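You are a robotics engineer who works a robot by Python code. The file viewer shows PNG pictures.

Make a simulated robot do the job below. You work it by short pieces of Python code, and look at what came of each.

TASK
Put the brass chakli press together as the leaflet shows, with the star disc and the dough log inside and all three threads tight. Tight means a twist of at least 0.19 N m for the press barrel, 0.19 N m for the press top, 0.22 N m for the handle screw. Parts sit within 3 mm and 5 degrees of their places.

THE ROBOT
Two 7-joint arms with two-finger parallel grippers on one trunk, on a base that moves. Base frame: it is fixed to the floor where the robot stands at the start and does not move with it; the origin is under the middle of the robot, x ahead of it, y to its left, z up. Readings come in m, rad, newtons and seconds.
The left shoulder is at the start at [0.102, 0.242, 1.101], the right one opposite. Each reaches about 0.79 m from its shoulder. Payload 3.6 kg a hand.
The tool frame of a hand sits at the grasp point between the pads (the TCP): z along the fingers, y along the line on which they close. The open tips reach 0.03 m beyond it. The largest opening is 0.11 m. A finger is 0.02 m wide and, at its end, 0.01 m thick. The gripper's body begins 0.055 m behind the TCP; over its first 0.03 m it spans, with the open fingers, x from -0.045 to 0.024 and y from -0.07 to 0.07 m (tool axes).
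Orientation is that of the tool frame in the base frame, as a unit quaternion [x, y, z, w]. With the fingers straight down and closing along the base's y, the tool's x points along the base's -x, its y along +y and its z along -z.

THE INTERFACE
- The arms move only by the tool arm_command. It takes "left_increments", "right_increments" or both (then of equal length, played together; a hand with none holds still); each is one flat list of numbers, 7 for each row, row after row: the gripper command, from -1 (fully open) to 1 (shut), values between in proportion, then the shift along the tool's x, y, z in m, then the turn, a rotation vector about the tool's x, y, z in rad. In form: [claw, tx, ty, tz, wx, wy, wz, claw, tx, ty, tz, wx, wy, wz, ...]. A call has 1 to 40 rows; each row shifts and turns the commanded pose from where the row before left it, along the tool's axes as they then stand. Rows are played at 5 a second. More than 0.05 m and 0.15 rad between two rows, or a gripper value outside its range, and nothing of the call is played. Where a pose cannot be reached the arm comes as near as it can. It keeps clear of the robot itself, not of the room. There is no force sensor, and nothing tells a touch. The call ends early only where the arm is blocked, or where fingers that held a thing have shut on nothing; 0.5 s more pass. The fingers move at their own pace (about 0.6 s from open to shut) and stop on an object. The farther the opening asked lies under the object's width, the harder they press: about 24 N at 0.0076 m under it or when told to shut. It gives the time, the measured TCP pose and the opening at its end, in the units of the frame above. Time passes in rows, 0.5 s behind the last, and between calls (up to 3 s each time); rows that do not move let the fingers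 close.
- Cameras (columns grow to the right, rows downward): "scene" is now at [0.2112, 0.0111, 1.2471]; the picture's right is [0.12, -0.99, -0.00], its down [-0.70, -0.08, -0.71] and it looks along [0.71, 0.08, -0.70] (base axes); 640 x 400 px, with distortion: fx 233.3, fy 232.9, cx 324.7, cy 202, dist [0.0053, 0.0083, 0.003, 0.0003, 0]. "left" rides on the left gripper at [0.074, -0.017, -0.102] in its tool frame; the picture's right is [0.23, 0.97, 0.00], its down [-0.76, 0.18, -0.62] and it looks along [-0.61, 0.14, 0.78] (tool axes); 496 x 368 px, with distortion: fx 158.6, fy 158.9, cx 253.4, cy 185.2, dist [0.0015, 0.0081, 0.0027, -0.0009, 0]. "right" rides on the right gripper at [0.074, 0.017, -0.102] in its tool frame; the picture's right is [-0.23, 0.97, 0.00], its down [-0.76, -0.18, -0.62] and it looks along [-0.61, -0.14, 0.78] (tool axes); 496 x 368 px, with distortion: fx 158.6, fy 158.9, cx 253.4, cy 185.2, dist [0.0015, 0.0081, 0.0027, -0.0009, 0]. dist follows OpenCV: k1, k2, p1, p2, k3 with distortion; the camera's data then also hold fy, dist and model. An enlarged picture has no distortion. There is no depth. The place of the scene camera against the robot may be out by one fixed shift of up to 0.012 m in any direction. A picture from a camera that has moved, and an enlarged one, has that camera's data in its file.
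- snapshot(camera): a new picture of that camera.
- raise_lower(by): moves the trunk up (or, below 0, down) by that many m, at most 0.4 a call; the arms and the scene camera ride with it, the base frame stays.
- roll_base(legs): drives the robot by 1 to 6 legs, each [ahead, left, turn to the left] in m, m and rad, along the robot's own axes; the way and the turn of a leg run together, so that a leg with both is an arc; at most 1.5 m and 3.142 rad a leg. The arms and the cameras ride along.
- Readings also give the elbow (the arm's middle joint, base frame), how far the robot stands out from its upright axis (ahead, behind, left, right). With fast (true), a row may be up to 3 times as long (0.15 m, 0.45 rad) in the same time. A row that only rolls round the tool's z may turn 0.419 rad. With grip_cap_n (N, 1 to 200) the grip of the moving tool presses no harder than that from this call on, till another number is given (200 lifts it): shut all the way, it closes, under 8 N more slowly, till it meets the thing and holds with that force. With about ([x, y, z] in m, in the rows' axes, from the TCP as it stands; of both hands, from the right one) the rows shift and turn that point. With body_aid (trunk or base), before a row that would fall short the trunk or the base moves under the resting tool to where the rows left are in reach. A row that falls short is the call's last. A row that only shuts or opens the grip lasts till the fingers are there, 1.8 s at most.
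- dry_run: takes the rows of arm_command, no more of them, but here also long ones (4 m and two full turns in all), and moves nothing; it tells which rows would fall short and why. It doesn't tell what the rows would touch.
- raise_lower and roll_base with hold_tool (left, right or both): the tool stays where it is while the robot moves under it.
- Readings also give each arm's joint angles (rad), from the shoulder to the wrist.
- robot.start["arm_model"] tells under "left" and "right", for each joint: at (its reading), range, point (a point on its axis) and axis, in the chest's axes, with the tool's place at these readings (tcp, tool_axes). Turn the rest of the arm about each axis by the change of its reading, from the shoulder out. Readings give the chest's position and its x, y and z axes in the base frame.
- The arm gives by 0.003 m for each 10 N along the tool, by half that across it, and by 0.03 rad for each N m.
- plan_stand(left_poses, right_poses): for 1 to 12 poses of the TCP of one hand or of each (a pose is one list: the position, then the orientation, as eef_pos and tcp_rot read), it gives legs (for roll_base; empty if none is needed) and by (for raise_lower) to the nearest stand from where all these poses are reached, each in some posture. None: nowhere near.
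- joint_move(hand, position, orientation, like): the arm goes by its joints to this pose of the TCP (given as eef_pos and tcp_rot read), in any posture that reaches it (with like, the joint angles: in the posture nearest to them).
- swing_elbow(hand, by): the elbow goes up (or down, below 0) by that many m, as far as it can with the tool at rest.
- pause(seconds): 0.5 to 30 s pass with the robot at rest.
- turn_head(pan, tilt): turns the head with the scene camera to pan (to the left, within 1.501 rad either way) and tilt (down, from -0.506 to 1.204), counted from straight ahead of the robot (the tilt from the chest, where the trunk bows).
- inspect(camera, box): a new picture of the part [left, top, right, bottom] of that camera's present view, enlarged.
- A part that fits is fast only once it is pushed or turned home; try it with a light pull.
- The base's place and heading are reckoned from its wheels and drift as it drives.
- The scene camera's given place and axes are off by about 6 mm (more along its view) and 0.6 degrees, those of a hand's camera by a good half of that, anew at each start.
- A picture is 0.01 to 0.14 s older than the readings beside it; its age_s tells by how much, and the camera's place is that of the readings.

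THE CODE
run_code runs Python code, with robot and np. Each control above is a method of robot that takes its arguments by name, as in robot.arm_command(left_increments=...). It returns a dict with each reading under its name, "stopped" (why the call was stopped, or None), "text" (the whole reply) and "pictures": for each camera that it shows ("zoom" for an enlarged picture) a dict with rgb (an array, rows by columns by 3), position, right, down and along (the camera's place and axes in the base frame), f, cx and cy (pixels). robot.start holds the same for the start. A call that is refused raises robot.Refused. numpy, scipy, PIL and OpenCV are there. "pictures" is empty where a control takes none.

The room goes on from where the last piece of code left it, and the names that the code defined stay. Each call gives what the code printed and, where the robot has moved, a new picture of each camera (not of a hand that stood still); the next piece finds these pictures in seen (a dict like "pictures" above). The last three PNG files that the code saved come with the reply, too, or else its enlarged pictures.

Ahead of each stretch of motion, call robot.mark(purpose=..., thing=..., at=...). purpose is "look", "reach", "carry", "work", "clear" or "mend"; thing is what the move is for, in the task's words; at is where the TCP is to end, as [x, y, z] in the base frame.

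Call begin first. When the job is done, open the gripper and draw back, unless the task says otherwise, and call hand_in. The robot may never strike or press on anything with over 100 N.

Request:
begin()

```text
The code runs in /workdir/runs/start0.
clock: 0.0
left_eef_pos: [0.4732, 0.1978, 1.0765]
left_tcp_rot: [0.0, 1.0, 0.0, -0.001]
left_finger_gap: 0.1101
left_joint angles: [2.253, 0.771, -1.607, 1.85, 2.721, -2.173, 1.868]
left_elbow: [0.323, 0.4387, 1.2055]
right_eef_pos: [0.3739, -0.1727, 1.0978]
right_tcp_rot: [0.0, 1.0, 0.0, -0.001]
right_finger_gap: 0.1097
right_joint angles: [2.278, 0.803, -1.421, 2.154, -1.806, 2.227, -2.499]
right_elbow: [0.3146, -0.4477, 1.2157]
trunk travel left (down, up): [-0.218, 0.545]
robot x, y, heading: [0.0009, -0.0018, 0.002]
stands out: [0.528, 0.27, 0.502, 0.512]
chest position: [0.0842, -0.0008, 1.1054]
chest axes: [[0.973, 0.0, -0.2307], [0.0, 1.0, 0.0], [0.2307, 0.0, 0.973]]
head pan, tilt: [0.117, 0.778]
at 0 s; pictures: scene, right, left
```

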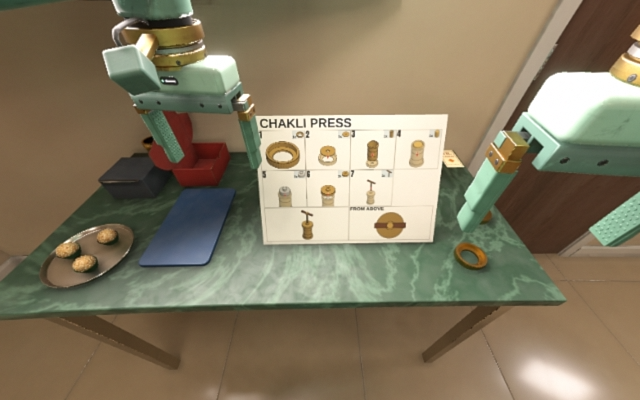

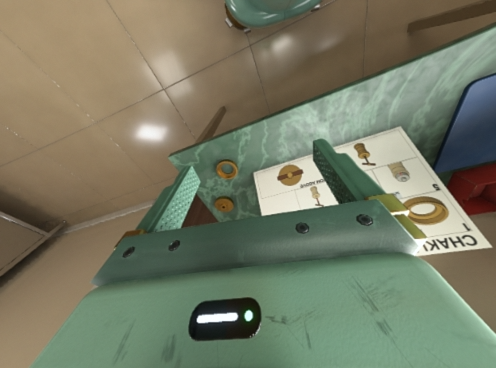

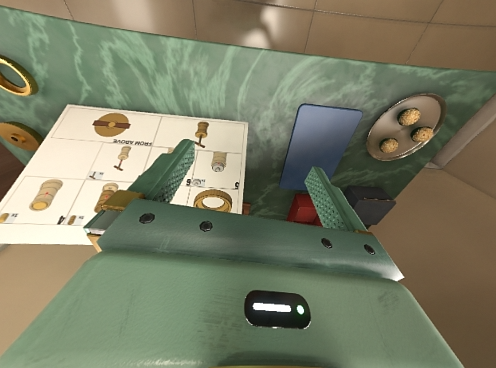

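```python
from PIL import Image
import cv2
def save(p,name):
    Image.fromarray(np.asarray(p['rgb']).astype(np.uint8)).save(name)
print(robot.start.keys())
print(robot.start['arm_model'])
r=robot.inspect(camera='scene',box=[250,105,460,250]); print(r['text']); save(r['pictures']['zoom'],'a.png')
r=robot.inspect(camera='scene',box=[255,125,355,210]); save(r['pictures']['zoom'],'b.png')
r=robot.inspect(camera='scene',box=[345,125,445,210]); save(r['pictures']['zoom'],'c.png')
print({k:v for k,v in r['pictures']['zoom'].items() if k!='rgb'})
```

```text
dict_keys(['stopped', 'text', 'clock', 'left_eef_pos', 'left_tcp_rot', 'left_finger_gap', 'left_joint angles', 'left_elbow', 'right_eef_pos', 'right_tcp_rot', 'right_finger_gap', 'right_joint angles', 'right_elbow', 'trunk travel left (down, up)', 'robot x, y, heading', 'stands out', 'chest position', 'chest axes', 'head pan, tilt', 'pictures', 'arm_model'])
{'left': {'at': [2.25409, 0.77091, -1.60692, 1.85022, 2.72149, -2.17241, 1.86768], 'range': [[-1.15192, 2.96706], [-0.40143, 2.56563], [-2.56563, 2.56563], [0.03491, 2.51327], [-2.86234, 2.86234], [-2.86234, 2.86234], [-3.00197, 3.00197]], 'point': [[0.0193, 0.1737, 0.0002], [0.0193, 0.2417, 0.0002], [0.0713, 0.3069, 0.0426], [0.2092, 0.4382, 0.1535], [0.265, 0.3708, 0.1945], [0.3409, 0.1982, 0.2476], [0.3536, 0.1982, 0.1941]], 'axis': [[0.0, -1.0, 0.0], [-0.6318, 0.0, 0.7752], [-0.556, -0.6968, -0.4531], [0.6118, 0.026, -0.7906], [-0.3875, 0.8811, -0.2709], [-0.9211, 0.2535, 0.2957], [-0.2307, 0.0, 0.973]], 'slides': [False, False, False, False, False, False, False], 'tcp': [0.3847, 0.1982, 0.0627], 'tool_axes': [[-0.973, 0.0001, -0.2307], [0.0001, 1.0, 0.0], [0.2307, 0.0, -0.973]]}, 'right': {'at': [2.27835, 0.8025, -1.42087, 2.15391, -1.80589, 2.22721, -2.49879], 'range':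 [[-1.15192, 2.96706], [-0.40143, 2.56563], [-2.56563, 2.56563], [0.03491, 2.51327], [-2.86234, 2.86234], [-2.86234, 2.86234], [-3.00197, 3.00197]], 'point': [[0.0193, -0.1737, 0.0002], [0.0193, -0.2417, 0.0002], [0.0687, -0.309, 0.0425], [0.1969, -0.446, 0.158], [0.2241, -0.3631, 0.1996], [0.2396, -0.1733, 0.245], [0.2523, -0.1733, 0.1914]], 'axis': [[0.0, -1.0, 0.0], [0.6504, 0.0, -0.7596], [0.5279, -0.719, 0.452], [-0.7247, -0.1038, 0.6812], [0.079, 0.9695, 0.2318], [-0.3907, 0.6927, -0.6063], [0.23, 0.0, -0.9732]], 'slides': [False, False, False, False, False, False, False], 'tcp': [0.2833, -0.1733, 0.0601], 'tool_axes': [[-0.9732, -0.0009, -0.23], [-0.0009, 1.0, -0.0002], [0.23, 0.0, -0.9732]]}}
2.73 times; it has an f, cx and cy of its own
{'position': array([0.2112, 0.0111, 1.2471]), 'right': array([ 1.169e-01, -9.931e-01, -1.000e-04]), 'down': array([-0.6981, -0.0821, -0.7113]), 'along': array([ 0.7064,  0.0832, -0.7029]), 'f': 1085.0, 'cx': -6.6, 'cy': 359.4, 'age_s': 0.026}
at 0 s; pictures: a.png, b.png, c.png
```

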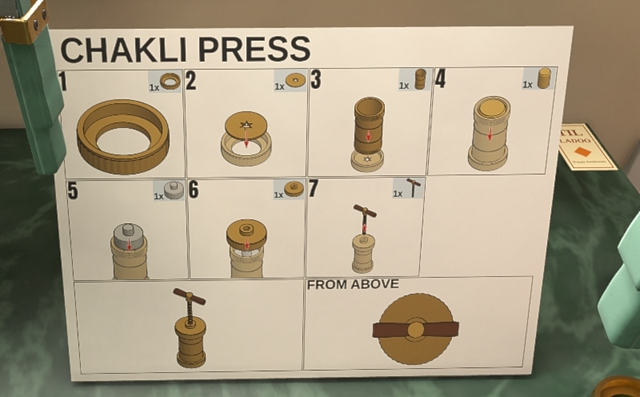

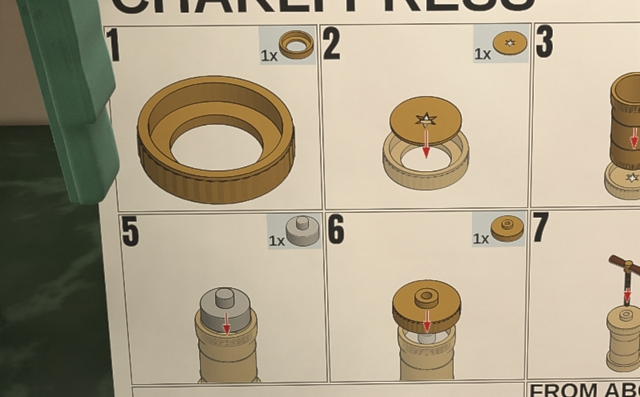

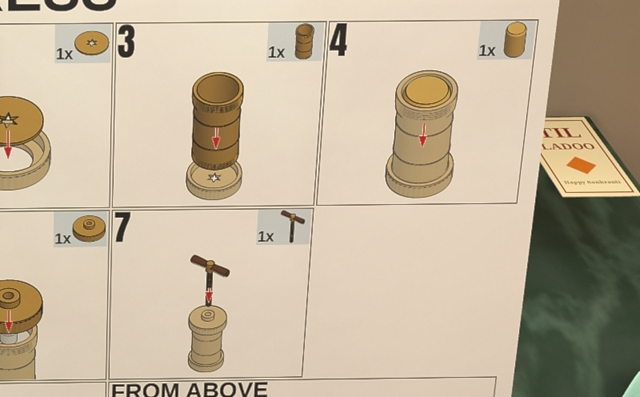

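```python
r=robot.inspect(camera='scene',box=[420,140,600,310]); save(r['pictures']['zoom'],'a.png')
r=robot.inspect(camera='right',box=[160,130,330,240]); save(r['pictures']['zoom'],'b.png')
r=robot.inspect(camera='left',box=[0,40,260,260]); save(r['pictures']['zoom'],'c.png')
```

```text
at 0 s; pictures: a.png, b.png, c.png
```

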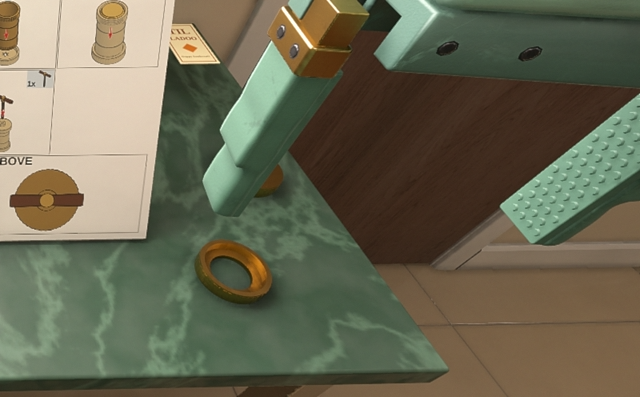

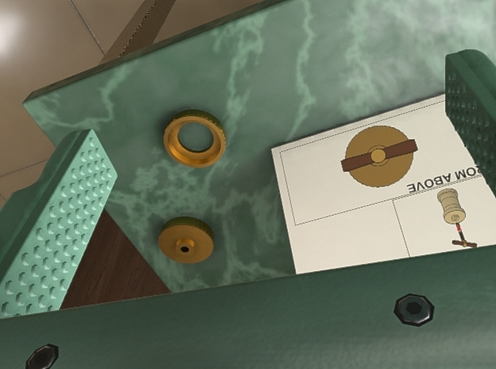

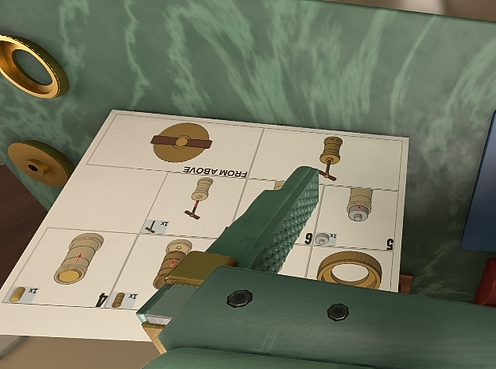

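```python
P0=robot.start['pictures']
for k,v in P0.items(): print(k,{a:b for a,b in v.items() if a!='rgb'})
def ray(p,u,v):
    f=p['f']; fy=p.get('fy',f)
    if 'dist' in p and p['dist'] is not None:
        K=np.array([[f,0,p['cx']],[0,fy,p['cy']],[0,0,1.]])
        x,y=cv2.undistortPoints(np.array([[[u,v]]],float),K,np.array(p['dist'],float))[0,0]
    else:
        x,y=(u-p['cx'])/f,(v-p['cy'])/fy
    d=np.array(p['along'])+x*np.array(p['right'])+y*np.array(p['down'])
    return np.array(p['position'],float),d/np.linalg.norm(d)
def onz(p,u,v,z):
    o,d=ray(p,u,v); return o+d*(z-o[2])/d[2]
def tri(*obs):
    A=np.zeros((3,3));b=np.zeros(3);R=[]
    for p,u,v in obs:
        o,d=ray(p,u,v);M=np.eye(3)-np.outer(d,d);A+=M;b+=M@o;R.append((o,M))
    x=np.linalg.solve(A,b)
    return x,[float(np.linalg.norm(M@(x-o))) for o,M in R]
def proj(p,X):
    X=np.atleast_2d(np.array(X,float))-np.array(p['position'])
    x=X@np.array(p['right']);y=X@np.array(p['down']);z=X@np.array(p['along'])
    x=x/z;y=y/z
    f=p['f']; fy=p.get('fy',f)
    if 'dist' in p and p['dist'] is not None:
        k1,k2,p1,p2,k3=p['dist'];r2=x*x+y*y;g=1+k1*r2+k2*r2**2+k3*r2**3
        x,y=x*g+2*p1*x*y+p2*(r2+2*x*x),y*g+p1*(r2+2*y*y)+2*p2*x*y
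    return np.stack([f*x+p['cx'],fy*y+p['cy']],1)
np.set_printoptions(precision=4,suppress=True)
S,Rr,L=P0['scene'],P0['right'],P0['left']
print('ring',tri((S,471,254),(Rr,226,170),(L,12,75)))
print('leaflet BR',tri((S,433,242),(Rr,253,172),(L,67,104)))
print('leaflet BL',tri((S,263,245),(L,248,121)))
print('table FR',tri((S,566,300),(Rr,168,154)))
print('leaflet TR',tri((S,448,114),(L,0,247)))
print('leaflet TL',tri((S,257,116),(Rr,496,233)))
```

```text
scene {'position': array([0.2112, 0.0111, 1.2471]), 'right': array([ 1.169e-01, -9.931e-01, -1.000e-04]), 'down': array([-0.6981, -0.0821, -0.7113]), 'along': array([ 0.7064,  0.0832, -0.7029]), 'f': 233.3, 'cx': 324.7, 'cy': 202.0, 'fy': 232.9, 'dist': array([0.0053, 0.0083, 0.003 , 0.0003, 0.    ]), 'model': 'radial', 'age_s': 0.026}
right {'position': array([ 0.3008, -0.1567,  1.1978]), 'right': array([ 2.259e-01,  9.742e-01, -5.000e-04]), 'down': array([ 0.7629, -0.1766,  0.622 ]), 'along': array([ 0.6058, -0.1408, -0.7831]), 'f': 158.6, 'cx': 253.4, 'cy': 185.2, 'fy': 158.9, 'dist': array([ 0.0015,  0.0081,  0.0027, -0.0009,  0.    ]), 'model': 'radial', 'age_s': 0.048}
left {'position': array([0.3988, 0.1808, 1.1797]), 'right': array([-2.272e-01,  9.739e-01, -4.000e-04]), 'down': array([0.7609, 0.1777, 0.624 ]), 'along': array([ 0.6077,  0.1415, -0.7814]), 'f': 158.6, 'cx': 253.4, 'cy': 185.2, 'fy': 158.9, 'dist': array([ 0.0015,  0.0081,  0.0027, -0.0009,  0.    ]), 'model': 'radial', 'age_s': 0.03}
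ring (array([ 0.5536, -0.3011,  0.7664]), [0.007086491721960519, 0.0049594365431059675, 0.006011335088028426])
leaflet BR (array([ 0.5825, -0.2202,  0.7667]), [0.0046006819604495364, 0.003400274094547083, 0.0013684049314786823])
leaflet BL (array([0.5166, 0.1951, 0.7822]), [0.0003861809219538366, 0.00038618092195369646])
table FR (array([ 0.4618, -0.4461,  0.776 ]), [0.006575657730700012, 0.006575657730699807])
leaflet TR (array([ 0.7833, -0.2159,  1.0063]), [0.000399152707246503, 0.00039915270724636705])
leaflet TL (array([0.6295, 0.1928, 1.0372]), [0.011271387467339106, 0.011271387467339232])
at 0 s; pictures: none, as the robot has not moved
```

```python
for n,(u,v) in dict(FR=(566,300),Fm=(320,305),FL=(0,313),BL=(135,153),Bm=(240,152),BR=(460,160),lBR=(433,242),lBL=(263,245),ring=(471,256),top=(486,217)).items(): print(n,onz(S,u,v,0.765))
r=robot.inspect(camera='scene',box=[90,100,280,220]); save(r['pictures']['zoom'],'a.png')
r=robot.inspect(camera='left',box=[220,140,420,260]); save(r['pictures']['zoom'],'b.png')
r=robot.inspect(camera='right',box=[376,60,496,260]); save(r['pictures']['zoom'],'c.png')
```

```text
FR [ 0.473  -0.4527  0.765 ]
Fm [0.3996 0.0429 0.765 ]
FL [0.3225 0.6564 0.765 ]
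BL [0.8737 0.7993 0.765 ]
Bm [0.9253 0.4159 0.765 ]
BR [ 0.9672 -0.3889  0.765 ]
lBR [ 0.5864 -0.2172  0.765 ]
lBL [0.5275 0.2021 0.765 ]
ring [ 0.5559 -0.2977  0.765 ]
top [ 0.6904 -0.379   0.765 ]
at 0 s; pictures: a.png, b.png, c.png
```

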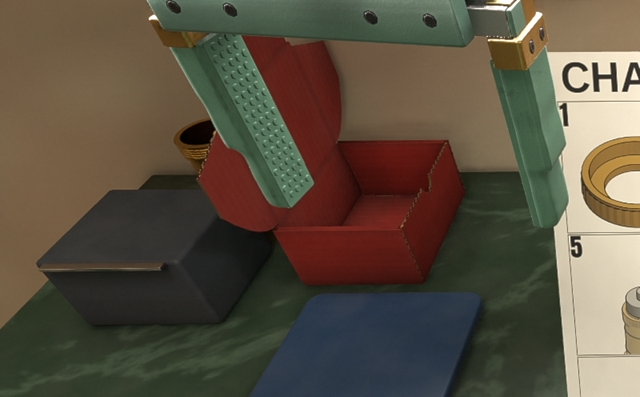

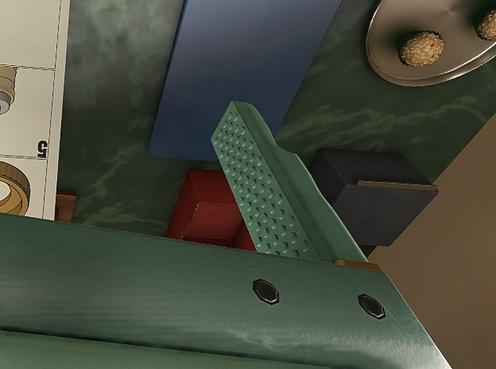

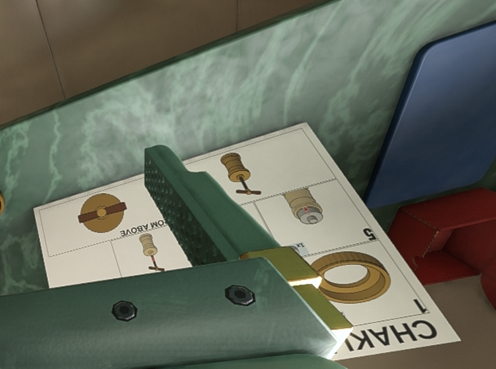

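```python
robot.mark(purpose='look',thing='parts of the chakli press behind the leaflet',at=[0.374,-0.173,1.45])
r=robot.raise_lower(by=0.35); print(r['text'])
```

```text
clock: 4.8
left_eef_pos: [0.4738, 0.1986, 1.4261]
left_tcp_rot: [-0.001, 1.0, 0.0, -0.002]
left_finger_gap: 0.1101
left_joint angles: [2.124, 0.6, -1.871, 1.501, 2.667, -1.991, 1.501]
left_elbow: [0.2628, 0.3954, 1.5892]
right_eef_pos: [0.3729, -0.1748, 1.4467]
right_tcp_rot: [0.0, 1.0, -0.001, 0.002]
right_finger_gap: 0.1097
right_joint angles: [2.145, 0.723, -1.674, 1.894, -1.799, 2.091, -2.676]
right_elbow: [0.2396, -0.4265, 1.588]
trunk travel left (down, up): [-0.568, 0.195]
robot x, y, heading: [0.0009, -0.0018, 0.002]
stands out: [0.527, 0.27, 0.469, 0.491]
chest position: [0.0046, 0.0005, 1.4549]
chest axes: [[0.9999, 0.0, -0.0119], [0.0, 1.0, 0.0001], [0.0119, -0.0001, 0.9999]]
head pan, tilt: [0.117, 0.778]
at 5 s; pictures: scene, right, left
```

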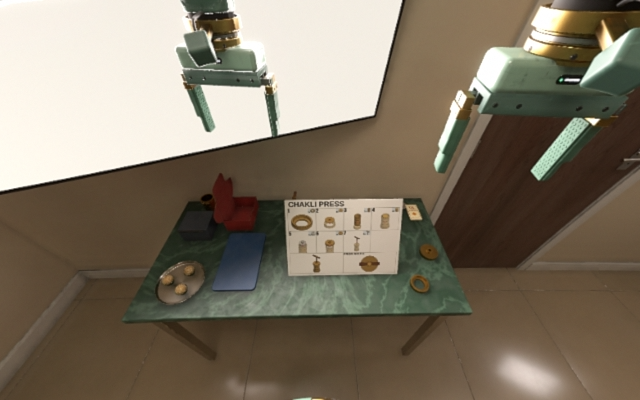

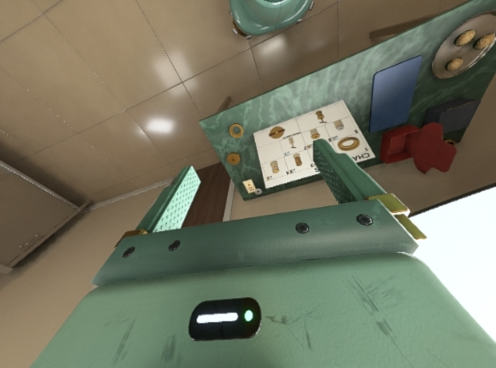

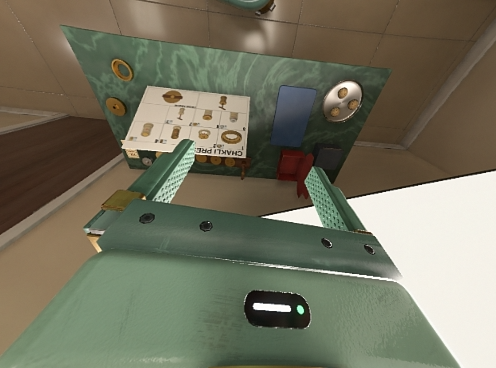

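```python
P1=dict(seen)
r=robot.inspect(camera='left',box=[110,120,270,200]); Z1=r['pictures']['zoom']; save(Z1,'a.png')
r=robot.inspect(camera='left',box=[185,135,265,190]); Z2=r['pictures']['zoom']; save(Z2,'b.png')
r=robot.inspect(camera='scene',box=[170,165,330,265]); Z3=r['pictures']['zoom']; save(Z3,'c.png')
for k,v in P1.items(): print(k,{a:b for a,b in v.items() if a!='rgb'})
```

```text
scene {'position': array([0.1098, 0.011 , 1.6021]), 'right': array([ 0.1169, -0.9931, -0.0001]), 'down': array([-0.698 , -0.0821, -0.7114]), 'along': array([ 0.7065,  0.0833, -0.7028]), 'f': 233.3, 'cx': 324.7, 'cy': 202.0, 'fy': 232.9, 'dist': array([0.0053, 0.0083, 0.003 , 0.0003, 0.    ]), 'model': 'radial', 'age_s': 0.039}
right {'position': array([ 0.2983, -0.156 ,  1.547 ]), 'right': array([0.2271, 0.9739, 0.0011]), 'down': array([ 0.7596, -0.1778,  0.6257]), 'along': array([ 0.6096, -0.1413, -0.78  ]), 'f': 158.6, 'cx': 253.4, 'cy': 185.2, 'fy': 158.9, 'dist': array([ 0.0015,  0.0081,  0.0027, -0.0009,  0.    ]), 'model': 'radial', 'age_s': 0.027}
left {'position': array([0.4003, 0.1805, 1.5291]), 'right': array([-0.228 ,  0.9736,  0.0004]), 'down': array([0.7635, 0.1784, 0.6207]), 'along': array([ 0.6042,  0.1419, -0.784 ]), 'f': 158.6, 'cx': 253.4, 'cy': 185.2, 'fy': 158.9, 'dist': array([ 0.0015,  0.0081,  0.0027, -0.0009,  0.    ]), 'model': 'radial', 'age_s': 0.042}
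at 5 s; pictures: a.png, b.png, c.png
```

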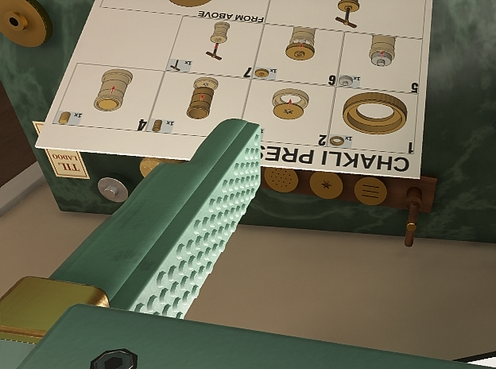

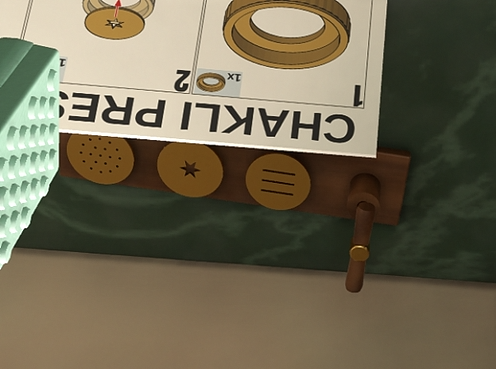

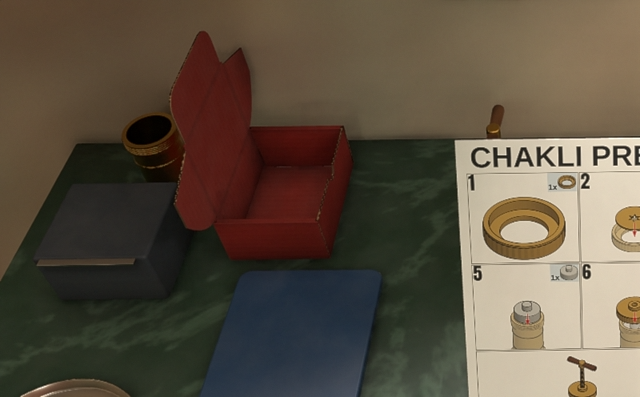

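```python
r=robot.inspect(camera='right',box=[195,110,315,210]); Z4=r['pictures']['zoom']; save(Z4,'a.png')
r=robot.inspect(camera='right',box=[200,0,360,100]); Z5=r['pictures']['zoom']; save(Z5,'b.png')
r=robot.inspect(camera='scene',box=[370,225,490,320]); Z6=r['pictures']['zoom']; save(Z6,'c.png')
```

```text
at 5 s; pictures: a.png, b.png, c.png
```

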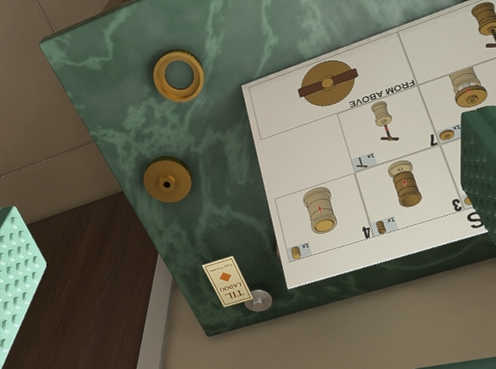

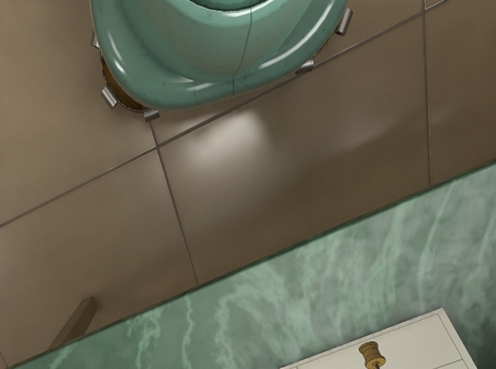

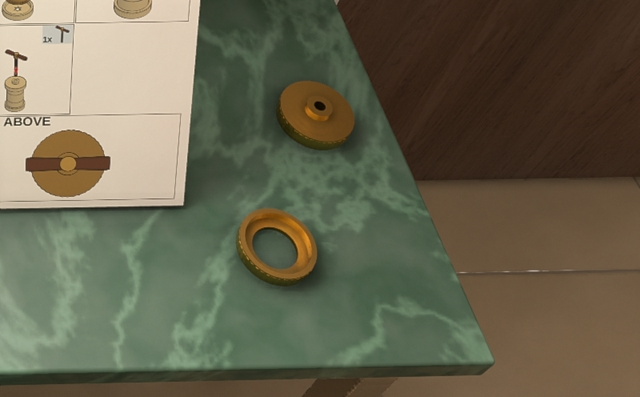

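```python
def show(n,*obs):
    x,e=tri(*obs); print(n,x,np.round(e,4)); return x
FR=show('table FR',(Z4,40,42),(Z6,494,363),(S,566,300),(Rr,168,154))
show('leaf BR',(Z4,242,85),(Z6,184,205),(S,433,242),(Rr,253,172),(L,67,104))
show('leaf TR',(Z4,288,289),(Z1,35,147),(S,448,114))
show('leaf TL',(Z2,377,157),(Z3,455,140),(S,257,116))
show('ring',(Z4,179,77),(Z6,277,244))
show('top',(Z4,167,185),(Z6,320,105),(Z1,13,28))
show('handle hub',(Z2,359,253),(Z3,493,128))
show('piston',(Z4,259,303),(Z1,111,191))
for z in (0.76,0.77):
    print('table BR',onz(Z4,208,335,z),onz(Z1,61,210,z),'BL',onz(Z3,77,143,z))
print('base front',[onz(Z5,u,v,0.15) for u,v in [(150,108),(235,95),(310,58)]])
for z in (0.85,0.87,0.89): print('barrel',onz(Z3,149,130,z))
for z in (0.79,0.81): print('star',onz(Z2,190,170,z),'dough',onz(Z1,155,168,z+0.05))
```

```text
table FR [ 0.4718 -0.4612  0.7591] [0.0042 0.0065 0.0052 0.0089]
leaf BR [ 0.5834 -0.219   0.7677] [0.0021 0.0065 0.0031 0.0051 0.0026]
leaf TR [ 0.733  -0.1993  1.0271] [0.0024 0.0014 0.0031]
leaf TL [0.6759 0.2168 1.0283] [0.0027 0.0048 0.0047]
ring [ 0.5548 -0.2965  0.7707] [0.0047 0.0047]
top [ 0.6988 -0.3573  0.7901] [0.0051 0.0052 0.0033]
handle hub [0.8215 0.2289 0.9086] [0. 0.]
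piston [ 0.9493 -0.2762  0.7891] [0.002 0.002]
table BR [ 1.0329 -0.391   0.76  ] [ 1.0315 -0.3888  0.76  ] BL [0.8827 0.8081 0.76  ]
table BR [ 1.0236 -0.388   0.77  ] [ 1.0233 -0.3814  0.77  ] BL [0.8736 0.7986 0.77  ]
base front [array([ 0.1809, -0.1598,  0.15  ]), array([0.2015, 0.0143, 0.15  ]), array([0.1828, 0.1663, 0.15  ])]
barrel [0.8308 0.65   0.85  ]
barrel [0.8116 0.633  0.87  ]
barrel [0.7925 0.616  0.89  ]
star [0.851 0.082 0.79 ] dough [ 0.8506 -0.1705  0.84  ]
star [0.8388 0.0847 0.81  ] dough [ 0.8375 -0.1603  0.86  ]
at 5 s; pictures: none, as the robot has not moved
```

```python
from scipy.spatial.transform import Rotation as Rot
TH=np.radians(7.6)
U=np.array([np.cos(TH),np.sin(TH),0]);V=np.array([-np.sin(TH),np.cos(TH),0]);Zv=np.array([0,0,1.])
def W(u,v,z): return u*U+v*V+z*Zv
def T(p): p=np.array(p); return np.array([p@U,p@V,p[2]])
def Rdown(yaw):
    # yaw 0: tool x = -U (camera toward the robot); yaw about +z
    return Rot.from_euler('z',TH+yaw).as_matrix()@np.diag([-1.,1,-1])
def pose(p,R): return list(map(float,p))+list(map(float,Rot.from_matrix(R).as_quat()))
for name,kw in dict(
  barrelL=dict(left_poses=[pose(W(.888,.519,.87),Rdown(np.pi/2))]),
  starR=dict(right_poses=[pose(W(.849,-.031,.815),Rdown(np.pi/2))]),
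  starL=dict(left_poses=[pose(W(.849,-.031,.815),Rdown(np.pi/2))]),
  pistR=dict(right_poses=[pose(W(.904,-.40,.81),Rdown(0))]),
  handL=dict(left_poses=[pose(W(.845,.117,.92),Rdown(0))]),
  ).items():
    try:
        r=robot.plan_stand(**kw); print(name,r['text'])
    except Exception as e: print(name,e)
```

```text
barrelL legs: [[0.225, 0.3, 0.0], [0.0, 0.0, -0.262]]
by: -0.3
starR legs: [[0.3, 0.075, 0.0], [0.0, 0.0, 0.262]]
by: -0.3
starL legs: [[0.3, -0.15, 0.0]]
by: -0.3
pistR legs: [[0.3, -0.075, 0.0], [0.0, 0.0, 0.524]]
by: -0.3
handL legs: [[0.225, 0.0, 0.0]]
by: -0.4
at 5 s; pictures: scene
```

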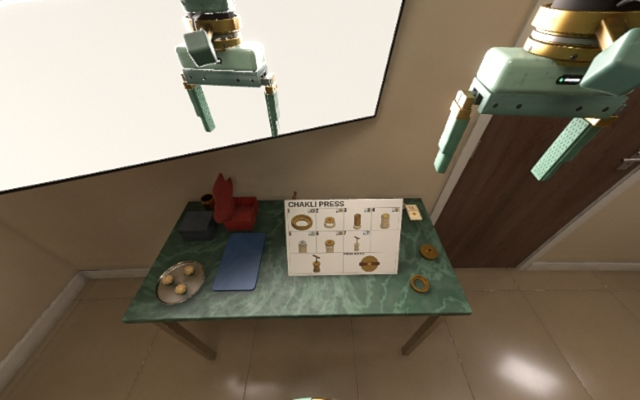

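```python
def plane(p,a,b):
    o,d1=ray(p,*a);_,d2=ray(p,*b);n=np.cross(d1,d2);return o,n/np.linalg.norm(n)
for cam,a,b in (('left',(258,217),(495,173)),('right',(411,214),(495,187))):
    o,n=plane(P1[cam],a,b)
    for uv in ((0,192),(200,151),(375,116)):
        o2,d=ray(P1['scene'],*uv); t=(o-o2)@n/(d@n); print(cam,T(o2+t*d))
robot.mark(purpose='look',thing='table edge and own trunk',at=[0.373,-0.175,1.447])
r=robot.turn_head(pan=0.0,tilt=1.2); print(r['text'])
```

```text
left [0.5459 0.7554 1.2208]
left [0.69   0.3417 1.2397]
left [ 0.9027 -0.1924  1.2423]
right [ 0.1092 -0.0055  1.603 ]
right [0.646  0.3155 1.2672]
right [ 0.1122 -0.0041  1.6012]
clock: 6.0
left_eef_pos: [0.4732, 0.1985, 1.4272]
left_tcp_rot: [-0.001, 1.0, 0.0, -0.001]
left_finger_gap: 0.1101
left_joint angles: [2.124, 0.6, -1.871, 1.499, 2.667, -1.993, 1.501]
left_elbow: [0.2611, 0.3942, 1.5905]
right_eef_pos: [0.3731, -0.1744, 1.447]
right_tcp_rot: [0.0, 1.0, -0.001, 0.002]
right_finger_gap: 0.1097
right_joint angles: [2.147, 0.723, -1.674, 1.892, -1.799, 2.091, -2.676]
right_elbow: [0.2396, -0.4265, 1.588]
trunk travel left (down, up): [-0.568, 0.195]
robot x, y, heading: [0.0009, -0.0018, 0.002]
stands out: [0.527, 0.27, 0.469, 0.491]
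chest position: [0.0045, 0.0006, 1.455]
chest axes: [[0.9999, 0.0, -0.0118], [0.0, 1.0, 0.0], [0.0118, 0.0, 0.9999]]
head pan, tilt: [-0.002, 1.199]
at 6 s; pictures: scene
```

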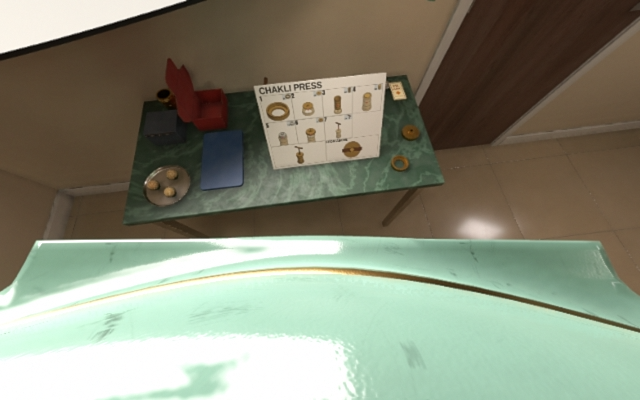

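```python
P2=dict(seen)
from scipy.optimize import least_squares
AM=robot.start['arm_model']
def rodr(a,t):
    K=np.array([[0,-a[2],a[1]],[a[2],0,-a[0]],[-a[1],a[0],0]]);return np.eye(3)+np.sin(t)*K+(1-np.cos(t))*K@K
AMn={h:dict(at=np.array(m['at']),rng=np.array(m['range']),pt=np.array(m['point']),ax=np.array(m['axis'])/np.linalg.norm(m['axis'],axis=1)[:,None],tcp=np.array(m['tcp']),R=np.array(m['tool_axes']).T) for h,m in AM.items()}
def fk(h,q,chest):
    m=AMn[h];cp,cR=chest;R=cR.copy();t=cp.copy();pts=[]
    for i in range(7):
        pts.append(R@m['pt'][i]+t)
        Ri=rodr(m['ax'][i],q[i]-m['at'][i]);t=t+R@(m['pt'][i]-Ri@m['pt'][i]);R=R@Ri
    return R@m['tcp']+t,R@m['R'],np.array(pts)
def chest_of(r): return np.array(r['chest position']),np.array(r['chest axes']).T
for h in ('left','right'):
    p,R,pts=fk(h,r[h+'_joint angles'],chest_of(r)); print(p,r[h+'_eef_pos'],pts[3],r[h+'_elbow'],Rot.from_matrix(R).as_quat())
def chest_at(u,v,yaw,z):
    pitch=0.2328-0.632*(z-1.1054);x=0.0842-0.2278*(z-1.1054)
    Rz=Rot.from_euler('z',TH+yaw).as_matrix()
    return W(u,v,z)+Rz@np.array([x,0,0]),Rz@Rot.from_euler('y',pitch).as_matrix()
def ik(h,p,R,chest,q0,swivel=None):
    m=AMn[h]
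    wr=p-0.19*R[:,2]; sh=chest[0]+chest[1]@m['pt'][1]
    d=np.linalg.norm(wr-sh);l1=np.linalg.norm(m['pt'][3]-m['pt'][1]);l2=np.linalg.norm(m['pt'][5]-m['pt'][3])
    if d>l1+l2-0.003: return None
    n=(wr-sh)/d;a=(l1*l1-l2*l2+d*d)/(2*d);rr=np.sqrt(l1*l1-a*a)
    up=Zv-n*n[2];up/=np.linalg.norm(up);side=np.cross(up,n)*(1 if h=='left' else -1)
    el=sh+a*n+rr*(np.cos(swivel)*side+np.sin(swivel)*up)
    def f(q):
        pp,RR,pts=fk(h,q,chest)
        return np.r_[pp-p,0.3*Rot.from_matrix(RR@R.T).as_rotvec(),0.2*(pts[3]-el)]
    s=least_squares(f,np.clip(q0,m['rng'][:,0]+.01,m['rng'][:,1]-.01),bounds=(m['rng'][:,0],m['rng'][:,1]),max_nfev=60)
    return s.x,np.linalg.norm(s.fun[:6]),np.linalg.norm(s.fun[6:])/0.2
def segd(a,b,c,d):
    s=np.linspace(0,1,40)[:,None];A=a+(b-a)*s;e=d-c;t=np.clip((A-c)@e/(e@e),0,1)[:,None]
    return np.linalg.norm(A-(c+t*e),axis=1).min()
LT=(W(.70,-.296,1.028),W(.70,.124,1.028)); PB=(W(.546,.755,1.225),W(.903,-.192,1.24))
def clear(h,q,chest):
    p,R,pts=fk(h,q,chest)
    return dict(leaf=round(min(segd(pts[3],pts[5],*LT),segd(pts[1],pts[3],*LT),segd(pts[5],p,*LT)),3),panel=round(min(segd(pts[3],pts[5],*PB),segd(pts[1],pts[3],*PB)),3),el=T(pts[3]).round(3))
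qL0=np.array(robot.start['left_joint angles']);qR0=np.array(robot.start['right_joint angles'])
for bu in (0.22,0.26):
  for cz in (1.105,1.17):
    ch=chest_at(bu,0.27,0,cz);print('base u',bu,'chest',cz)
    for sw in (0,0.5,1.0,1.4):
        for yaw in (np.pi/2,):
            s=ik('right',W(.849,-.031,.815),Rdown(yaw),ch,qR0,sw)
            if s: print(' R',sw,round(yaw,2),s[0].round(2),round(s[1],3),round(s[2],3),clear('right',s[0],ch))
    for sw in (0,0.5):
        s=ik('left',W(.888,.519,.88),Rdown(-np.pi/2),ch,qL0,sw)
        if s: print(' L',sw,s[0].round(2),round(s[1],3),round(s[2],3),clear('left',s[0],ch))
```

```text
[0.4724 0.1989 1.4267] [0.4732, 0.1985, 1.4272] [0.2623 0.3955 1.5884] [0.2611, 0.3942, 1.5905] [ 0.0003  1.      0.0004 -0.0009]
[ 0.3725 -0.1731  1.4475] [0.3731, -0.1744, 1.447] [ 0.2392 -0.4258  1.588 ] [0.2396, -0.4265, 1.588] [-0.0001  1.      0.0004  0.0022]
base u 0.22 chest 1.105
 R 0 1.57 [ 2.08  0.59 -2.57  1.79 -2.41  0.66 -3.  ] 0.18 0.099 {'leaf': np.float64(0.038), 'panel': np.float64(0.27), 'el': array([ 0.588, -0.131,  1.149])}
 R 0.5 1.57 [ 2.08  0.58 -2.57  1.79 -2.41  0.67 -3.  ] 0.18 0.038 {'leaf': np.float64(0.038), 'panel': np.float64(0.269), 'el': array([ 0.589, -0.13 ,  1.151])}
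 R 1.0 1.57 [ 2.08  0.58 -2.57  1.8  -2.4   0.67 -3.  ] 0.18 0.056 {'leaf': np.float64(0.037), 'panel': np.float64(0.267), 'el': array([ 0.589, -0.129,  1.152])}
 R 1.4 1.57 [ 2.09  0.57 -2.57  1.8  -2.4   0.68 -3.  ] 0.18 0.107 {'leaf': np.float64(0.036), 'panel': np.float64(0.265), 'el': array([ 0.59 , -0.127,  1.153])}
 L 0 [ 1.75  0.44 -1.57  0.9   2.13 -1.84 -0.53] 0.0 0.0 {'leaf': np.float64(0.437), 'panel': np.float64(0.141), 'el': array([0.617, 0.619, 1.085])}
 L 0.5 [ 1.97  0.39 -2.11  0.9   2.46 -1.55 -0.7 ] 0.0 0.0 {'leaf': np.float64(0.437), 'panel': np.float64(0.094), 'el': array([0.62 , 0.607, 1.134])}
base u 0.22 chest 1.17
 R 0 1.57 [ 1.87  0.56 -2.57  1.61 -2.45  0.53 -3.  ] 0.168 0.093 {'leaf': np.float64(0.034), 'panel': np.float64(0.263), 'el': array([ 0.582, -0.124,  1.173])}
 R 0.5 1.57 [ 1.88  0.56 -2.57  1.61 -2.45  0.54 -3.  ] 0.168 0.056 {'leaf': np.float64(0.033), 'panel': np.float64(0.262), 'el': array([ 0.582, -0.124,  1.174])}
 R 1.0 1.57 [ 1.88  0.56 -2.57  1.61 -2.44  0.54 -3.  ] 0.168 0.069 {'leaf': np.float64(0.033), 'panel': np.float64(0.261), 'el': array([ 0.583, -0.123,  1.174])}
 R 1.4 1.57 [ 1.88  0.55 -2.57  1.61 -2.44  0.54 -3.  ] 0.168 0.104 {'leaf': np.float64(0.032), 'panel': np.float64(0.26), 'el': array([ 0.583, -0.122,  1.174])}
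 L 0 [ 1.6   0.32 -1.57  0.65  2.03 -1.7  -0.73] 0.0 0.0 {'leaf': np.float64(0.431), 'panel': np.float64(0.11), 'el': array([0.609, 0.583, 1.116])}
 L 0.5 [ 1.75  0.28 -2.09  0.65  2.43 -1.49 -0.84] 0.0 0.0 {'leaf': np.float64(0.43), 'panel': np.float64(0.08), 'el': array([0.615, 0.575, 1.148])}
base u 0.26 chest 1.105
 R 0 1.57 [ 2.1   0.61 -2.57  1.91 -2.43  0.75 -3.  ] 0.168 0.113 {'leaf': np.float64(0.016), 'panel': np.float64(0.246), 'el': array([ 0.623, -0.138,  1.155])}
 R 0.5 1.57 [ 2.11  0.61 -2.57  1.91 -2.42  0.75 -3.  ] 0.168 0.032 {'leaf': np.float64(0.015), 'panel': np.float64(0.244), 'el': array([ 0.623, -0.137,  1.157])}
 R 1.0 1.57 [ 2.11  0.6  -2.57  1.91 -2.41  0.76 -3.  ] 0.168 0.049 {'leaf': np.float64(0.014), 'panel': np.float64(0.241), 'el': array([ 0.625, -0.134,  1.159])}
 R 1.4 1.57 [ 2.12  0.59 -2.57  1.91 -2.4   0.76 -3.  ] 0.168 0.112 {'leaf': np.float64(0.012), 'panel': np.float64(0.239), 'el': array([ 0.626, -0.131,  1.16 ])}
 L 0 [ 1.74  0.6  -1.57  1.22  2.12 -1.84 -0.37] 0.0 0.0 {'leaf': np.float64(0.437), 'panel': np.float64(0.139), 'el': array([0.637, 0.663, 1.085])}
 L 0.5 [ 2.05  0.52 -2.15  1.22  2.37 -1.46 -0.58] 0.0 0.0 {'leaf': np.float64(0.437), 'panel': np.float64(0.08), 'el': array([0.642, 0.645, 1.155])}
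base u 0.26 chest 1.17
 R 0 1.57 [ 1.89  0.6  -2.57  1.72 -2.48  0.61 -3.  ] 0.155 0.099 {'leaf': np.float64(0.012), 'panel': np.float64(0.24), 'el': array([ 0.616, -0.134,  1.177])}
 R 0.5 1.57 [ 1.9   0.59 -2.57  1.72 -2.47  0.61 -3.  ] 0.155 0.031 {'leaf': np.float64(0.012), 'panel': np.float64(0.239), 'el': array([ 0.617, -0.133,  1.179])}
 R 1.0 1.57 [ 1.9   0.59 -2.57  1.73 -2.47  0.62 -3.  ] 0.155 0.055 {'leaf': np.float64(0.011), 'panel': np.float64(0.237), 'el': array([ 0.618, -0.132,  1.18 ])}
 R 1.4 1.57 [ 1.9   0.58 -2.57  1.73 -2.46  0.62 -3.  ] 0.155 0.109 {'leaf': np.float64(0.01), 'panel': np.float64(0.236), 'el': array([ 0.619, -0.13 ,  1.18 ])}
 L 0 [ 1.58  0.52 -1.57  1.05  2.   -1.7  -0.51] 0.0 0.0 {'leaf': np.float64(0.437), 'panel': np.float64(0.104), 'el': array([0.629, 0.641, 1.116])}
 L 0.5 [ 1.84  0.45 -2.13  1.05  2.31 -1.37 -0.67] 0.0 0.0 {'leaf': np.float64(0.437), 'panel': np.float64(0.053), 'el': array([0.64 , 0.626, 1.175])}
at 6 s; pictures: none, as the robot has not moved
```

```python
def elbow_pt(h,p,R,chest,sw):
    m=AMn[h]
    wr=p-0.19*R[:,2]; sh=chest[0]+chest[1]@m['pt'][1]
    d=np.linalg.norm(wr-sh);l1=np.linalg.norm(m['pt'][3]-m['pt'][1]);l2=np.linalg.norm(m['pt'][5]-m['pt'][3])
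    if d>l1+l2-0.003: return None
    n=(wr-sh)/d;a=(l1*l1-l2*l2+d*d)/(2*d);rr=np.sqrt(l1*l1-a*a)
    up=Zv-n*n[2];up/=np.linalg.norm(up);side=np.cross(up,n)*(1 if h=='left' else -1)
    return sh,sh+a*n+rr*(np.cos(sw)*side+np.sin(sw)*up),wr
def wrap(a): return (a+np.pi)%(2*np.pi)-np.pi
def ik(h,p,R,chest,q0,sw):
    m=AMn[h];e=elbow_pt(h,p,R,chest,sw)
    if e is None: return None
    el=e[1]
    def f(q):
        pp,RR,pts=fk(h,q,chest)
        return np.r_[pp-p,0.3*Rot.from_matrix(RR@R.T).as_rotvec(),0.5*(pts[3]-el),pts[5]-e[2]]
    q0=np.array(q0,float)
    s=least_squares(lambda x:f(np.r_[x,q0[4:]])[6:],q0[:4]);q0[:4]=s.x
    s=least_squares(lambda x:fk(h,np.r_[q0[:4],x,q0[6]],chest)[1][:,2]-R[:,2],q0[4:6]);q0[4:6]=s.x
    RR=fk(h,q0,chest)[1];a=Rot.from_matrix(RR.T@R).as_rotvec()[2];q0[6]+=a*(-1 if h=='left' else 1)
    q=wrap(q0);mar=np.minimum(q-m['rng'][:,0],m['rng'][:,1]-q)
    return q,np.linalg.norm(f(q)),mar[:6].min()
res=[]
for bu in (0.18,0.22,0.26):
  best=[]
  for bv in (0.0,0.08,0.15,0.22,0.3):
    for yaw in (-0.2,0,0.25,0.5):
      for cz in (1.105,1.17,1.25):
        ch=chest_at(bu,bv,yaw,cz)
        for sw in (0.3,0.6,0.9,1.2):
            e=elbow_pt('right',W(.849,-.031,.815),Rdown(0),ch,sw)
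            if e is None: continue
            c=min(segd(e[1],e[2],*LT),segd(e[0],e[1],*LT))
            best.append((c,bv,yaw,cz,sw))
  best.sort(reverse=True);n=0
  for c,bv,yaw,cz,sw in best:
    ch=chest_at(bu,bv,yaw,cz);s=ik('right',W(.849,-.031,.815),Rdown(np.pi/2),ch,qR0,sw)
    if s[1]<0.01 and s[2]>0.0:
        print(bu,bv,yaw,cz,sw,round(c,3),s[0].round(2),clear('right',s[0],ch));n+=1
        if n>5: break
```

```text
0.18 0.08 0.5 1.25 0.9 0.095 [ 1.64  0.66 -2.5   1.02 -1.2   0.87  1.96] {'leaf': np.float64(0.095), 'panel': np.float64(0.163), 'el': array([ 0.666, -0.132,  1.206])}
0.18 0.15 0.5 1.25 0.9 0.093 [ 1.64  0.81 -2.5   1.05 -1.21  0.85  1.85] {'leaf': np.float64(0.093), 'panel': np.float64(0.161), 'el': array([ 0.658, -0.108,  1.209])}
0.18 0.0 0.5 1.25 0.9 0.09 [ 1.6   0.47 -2.49  0.88 -1.15  0.93  2.01] {'leaf': np.float64(0.09), 'panel': np.float64(0.171), 'el': array([ 0.665, -0.152,  1.193])}
0.18 0.22 0.5 1.25 0.9 0.088 [ 1.61  0.94 -2.47  1.02 -1.19  0.87  1.68] {'leaf': np.float64(0.088), 'panel': np.float64(0.163), 'el': array([ 0.645, -0.076,  1.205])}
0.18 0.0 0.5 1.17 0.6 0.086 [ 1.82  0.7  -2.28  1.25 -1.58  1.13  2.2 ] {'leaf': np.float64(0.086), 'panel': np.float64(0.185), 'el': array([ 0.684, -0.209,  1.163])}
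0.18 0.08 0.5 1.25 0.6 0.084 [ 1.5   0.76 -2.15  1.02 -1.57  1.03  2.  ] {'leaf': np.float64(0.084), 'panel': np.float64(0.179), 'el': array([ 0.658, -0.158,  1.182])}
0.22 0.0 0.5 1.25 0.9 0.112 [ 1.69  0.52 -2.55  1.17 -1.26  0.8   2.27] {'leaf': np.float64(0.112), 'panel': np.float64(0.145), 'el': array([ 0.709, -0.168,  1.218])}
0.22 0.0 0.5 1.17 0.6 0.106 [ 1.88  0.75 -2.33  1.47 -1.67  1.07  2.4 ] {'leaf': np.float64(0.106), 'panel': np.float64(0.169), 'el': array([ 0.722, -0.227,  1.176])}
0.22 0.3 0.5 1.17 1.2 0.104 [-0.78  2.13 -0.16  1.43 -0.85  0.67  1.51] {'leaf': np.float64(0.104), 'panel': np.float64(0.131), 'el': array([ 0.672, -0.033,  1.234])}
0.22 0.0 0.5 1.25 0.6 0.104 [ 1.56  0.63 -2.22  1.17 -1.63  0.99  2.3 ] {'leaf': np.float64(0.104), 'panel': np.float64(0.164), 'el': array([ 0.705, -0.2  ,  1.191])}
0.22 0.08 0.5 1.25 0.6 0.102 [ 1.56  0.84 -2.21  1.28 -1.69  0.97  2.23] {'leaf': np.float64(0.102), 'panel': np.float64(0.163), 'el': array([ 0.695, -0.183,  1.197])}
0.22 0.0 0.5 1.105 0.6 0.101 [ 2.15  0.81 -2.42  1.64 -1.64  1.15  2.41] {'leaf': np.float64(0.101), 'panel': np.float64(0.178), 'el': array([ 0.724, -0.242,  1.159])}
0.26 0.0 0.5 1.17 0.6 0.123 [ 1.93  0.79 -2.38  1.66 -1.76  1.03  2.58] {'leaf': np.float64(0.123), 'panel': np.float64(0.149), 'el': array([ 0.759, -0.238,  1.186])}
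0.26 0.0 0.5 1.25 0.6 0.121 [ 1.61  0.69 -2.27  1.38 -1.75  0.94  2.52] {'leaf': np.float64(0.121), 'panel': np.float64(0.144), 'el': array([ 0.745, -0.216,  1.202])}
0.26 0.0 0.5 1.105 0.6 0.119 [ 2.21  0.83 -2.47  1.81 -1.71  1.11  2.57] {'leaf': np.float64(0.119), 'panel': np.float64(0.161), 'el': array([ 0.759, -0.252,  1.169])}
0.26 0.08 0.5 1.25 0.6 0.117 [ 1.61  0.9  -2.26  1.48 -1.82  0.93  2.43] {'leaf': np.float64(0.117), 'panel': np.float64(0.146), 'el': array([ 0.731, -0.201,  1.207])}
0.26 0.08 0.5 1.17 0.6 0.115 [ 2.01  1.   -2.47  1.74 -1.81  1.02  2.47] {'leaf': np.float64(0.115), 'panel': np.float64(0.156), 'el': array([ 0.736, -0.223,  1.19 ])}
0.26 0.0 0.25 1.17 0.9 0.111 [ 1.96  0.25 -2.55  1.35 -1.26  0.89  2.35] {'leaf': np.float64(0.111), 'panel': np.float64(0.154), 'el': array([ 0.716, -0.195,  1.203])}
at 6 s; pictures: none, as the robot has not moved
```

```python
robot.mark(purpose='reach',thing='press barrel',at=[0.473,0.198,1.077])
r=robot.turn_head(pan=0.4,tilt=0.6)
r=robot.raise_lower(by=-0.35); print(r['text'])
```

```text
clock: 12.2
left_eef_pos: [0.4726, 0.1984, 1.0783]
left_tcp_rot: [-0.001, 1.0, 0.0, -0.001]
left_finger_gap: 0.1101
left_joint angles: [2.477, 0.742, -1.888, 1.85, 2.709, -1.944, 1.667]
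left_elbow: [0.3009, 0.4332, 1.2457]
right_eef_pos: [0.3746, -0.1732, 1.0986]
right_tcp_rot: [0.0, 1.0, -0.001, -0.002]
right_finger_gap: 0.1097
right_joint angles: [2.353, 0.805, -1.499, 2.15, -1.744, 2.166, -2.487]
right_elbow: [0.3058, -0.4455, 1.2285]
trunk travel left (down, up): [-0.218, 0.545]
robot x, y, heading: [0.0009, -0.0018, 0.002]
stands out: [0.528, 0.27, 0.504, 0.51]
chest position: [0.0856, -0.0004, 1.1033]
chest axes: [[0.9725, 0.0, -0.2327], [0.0, 1.0, 0.0], [0.2327, 0.0, 0.9725]]
head pan, tilt: [0.4, 0.602]
at 12 s; pictures: scene, right, left
```

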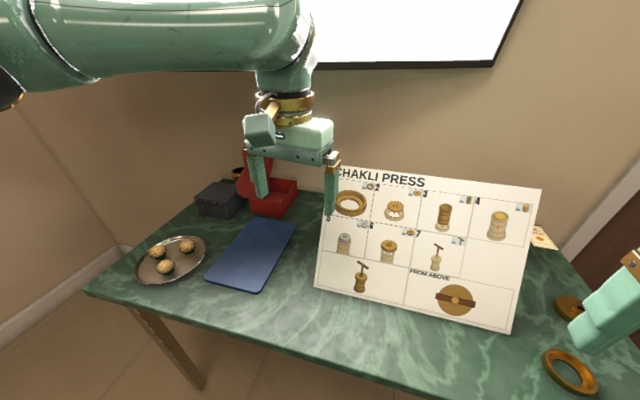

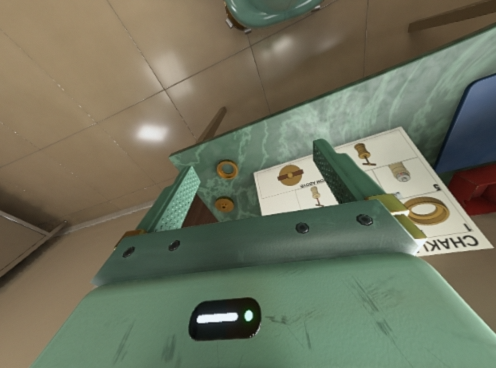

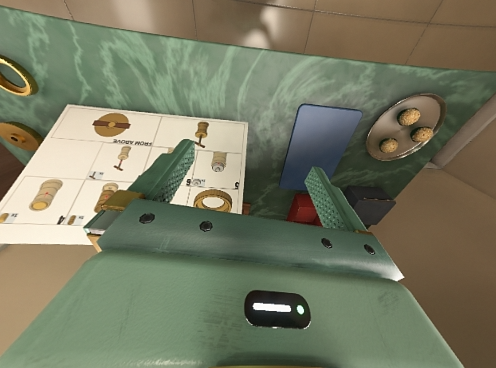

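```python
P3=dict(seen);S3=P3['scene']
def showT(n,*obs):
    x,e=tri(*obs); print(n,T(x),np.round(e,4)); return x
showT('panel corner',(S3,494,67),(P1['scene'],375,116))
o,n=plane(S3,(318,70),(494,67))
for uv in ((0,193),(100,172),(200,152),(375,117)):
    o2,d=ray(P1['scene'],*uv); t=(o-o2)@n/(d@n); print(T(o2+t*d))
r=robot.inspect(camera='scene',box=[185,140,305,225]); Z7=r['pictures']['zoom']; save(Z7,'a.png')
r=robot.inspect(camera='scene',box=[200,50,400,230]); Z8=r['pictures']['zoom']; save(Z8,'b.png')
r=robot.inspect(camera='scene',box=[520,285,640,400]); Z9=r['pictures']['zoom']; save(Z9,'c.png')
```

```text
panel corner [ 0.9721 -0.212   1.21  ] [0.003 0.003]
[0.5544 0.7731 1.2102]
[0.6367 0.6021 1.2093]
[0.7329 0.3686 1.2093]
[ 0.9659 -0.208   1.2097]
at 12 s; pictures: a.png, b.png, c.png
```

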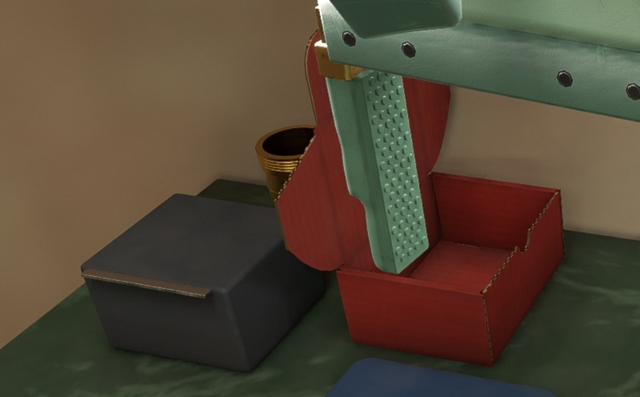

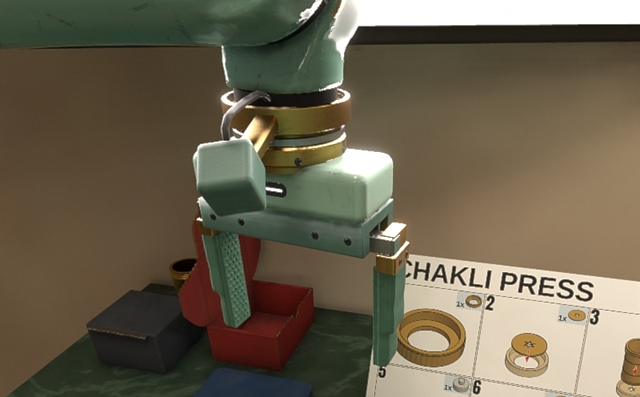

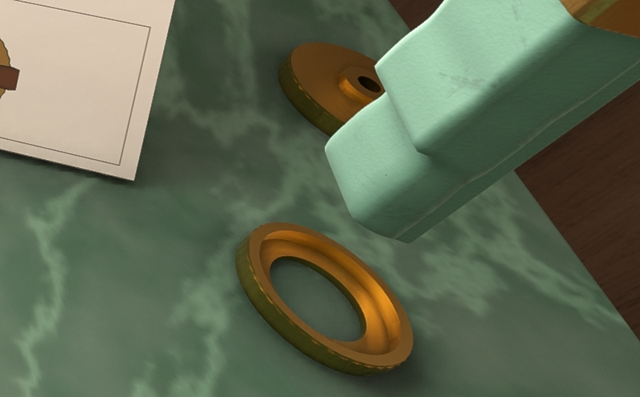

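```python
PB=(W(.554,.773,1.21),W(.97,-.21,1.21))
showT('barrel top',(Z7,292,143),(Z3,149,130))
showT('lid top',(Z7,315,33),(Z3,203,32))
showT('lid hinge front',(Z7,337,271),(Z3,216,221))
showT('lid hinge back',(Z7,431,173),(Z3,250,127))
showT('grey top FL',(Z7,81,268),(Z3,35,256))
showT('grey top BL',(Z7,177,194),(Z3,72,184))
showT('grey top FR',(Z7,226,291),(Z3,147,257))
showT('grey bot FR',(Z7,250,371),(Z3,169,298))
showT('red bot FR',(Z7,494,365),(Z3,329,257))
def circ(c,rad,n=90,ax=None):
    t=np.linspace(0,2*np.pi,n,endpoint=False)
    a,b=np.array([1.,0,0]),np.array([0,1.,0])
    if ax is not None:
        ax=np.array(ax)/np.linalg.norm(ax);a=np.cross(b,ax);a/=np.linalg.norm(a);b=np.cross(ax,a)
    return np.array(c)+rad*(np.cos(t)[:,None]*a+np.sin(t)[:,None]*b)
def overlay(p,sets,name,k=2,crop=None):
    im=cv2.resize(np.asarray(p['rgb']).astype(np.uint8),None,fx=k,fy=k,interpolation=cv2.INTER_CUBIC)
    cols=[(255,0,0),(0,255,255),(255,0,255),(0,255,0),(255,255,255),(0,80,255)]
    for i,X in enumerate(sets):
        for uv in proj(p,X):
            if np.all(np.abs(uv)<5000): cv2.circle(im,tuple(int(round((a+.5)*k-.5)) for a in uv),1,cols[i%6],-1)
    if crop: im=im[crop[1]*k:crop[3]*k,crop[0]*k:crop[2]*k]
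    Image.fromarray(im).save(name)
def fitc(p,pts,z):
    X=np.array([onz(p,u,v,z)[:2] for u,v in pts]);A=np.c_[2*X,np.ones(len(X))];s=np.linalg.lstsq(A,(X**2).sum(1),rcond=None)[0]
    rad=np.sqrt(s[2]+s[0]**2+s[1]**2);return np.r_[s[:2],z],rad,np.abs(np.linalg.norm(X-s[:2],axis=1)-rad).max()
c,rad,e=fitc(Z9,[(247,250),(280,222),(350,250),(400,305),(413,345),(378,369),(310,343),(265,295)],0.778);print(c,rad,e)
overlay(Z9,[circ(c,rad),circ(c-[0,0,.014],rad),circ(c,rad-.005),circ(c-[0,0,.011],0.024)],'a.png')
```

```text
barrel top [0.8895 0.5241 0.8666] [0.0027 0.0027]
lid top [0.886  0.4465 0.9841] [0.0322 0.0322]
lid hinge front [0.7796 0.4263 0.8313] [0.0032 0.0032]
lid hinge back [0.9326 0.4293 0.83  ] [0.0022 0.0022]
grey top FL [0.7265 0.5975 0.8387] [0.0036 0.0036]
grey top BL [0.8325 0.5994 0.8391] [0.001 0.001]
grey top FR [0.7224 0.4769 0.8422] [0.0019 0.0019]
grey bot FR [0.7216 0.4767 0.7725] [0.0012 0.0012]
red bot FR [0.7853 0.3169 0.762 ] [0.0006 0.0006]
[ 0.5503 -0.2874  0.778 ] 0.0338106283799481 0.0015620617426973585
at 12 s; pictures: a.png
```

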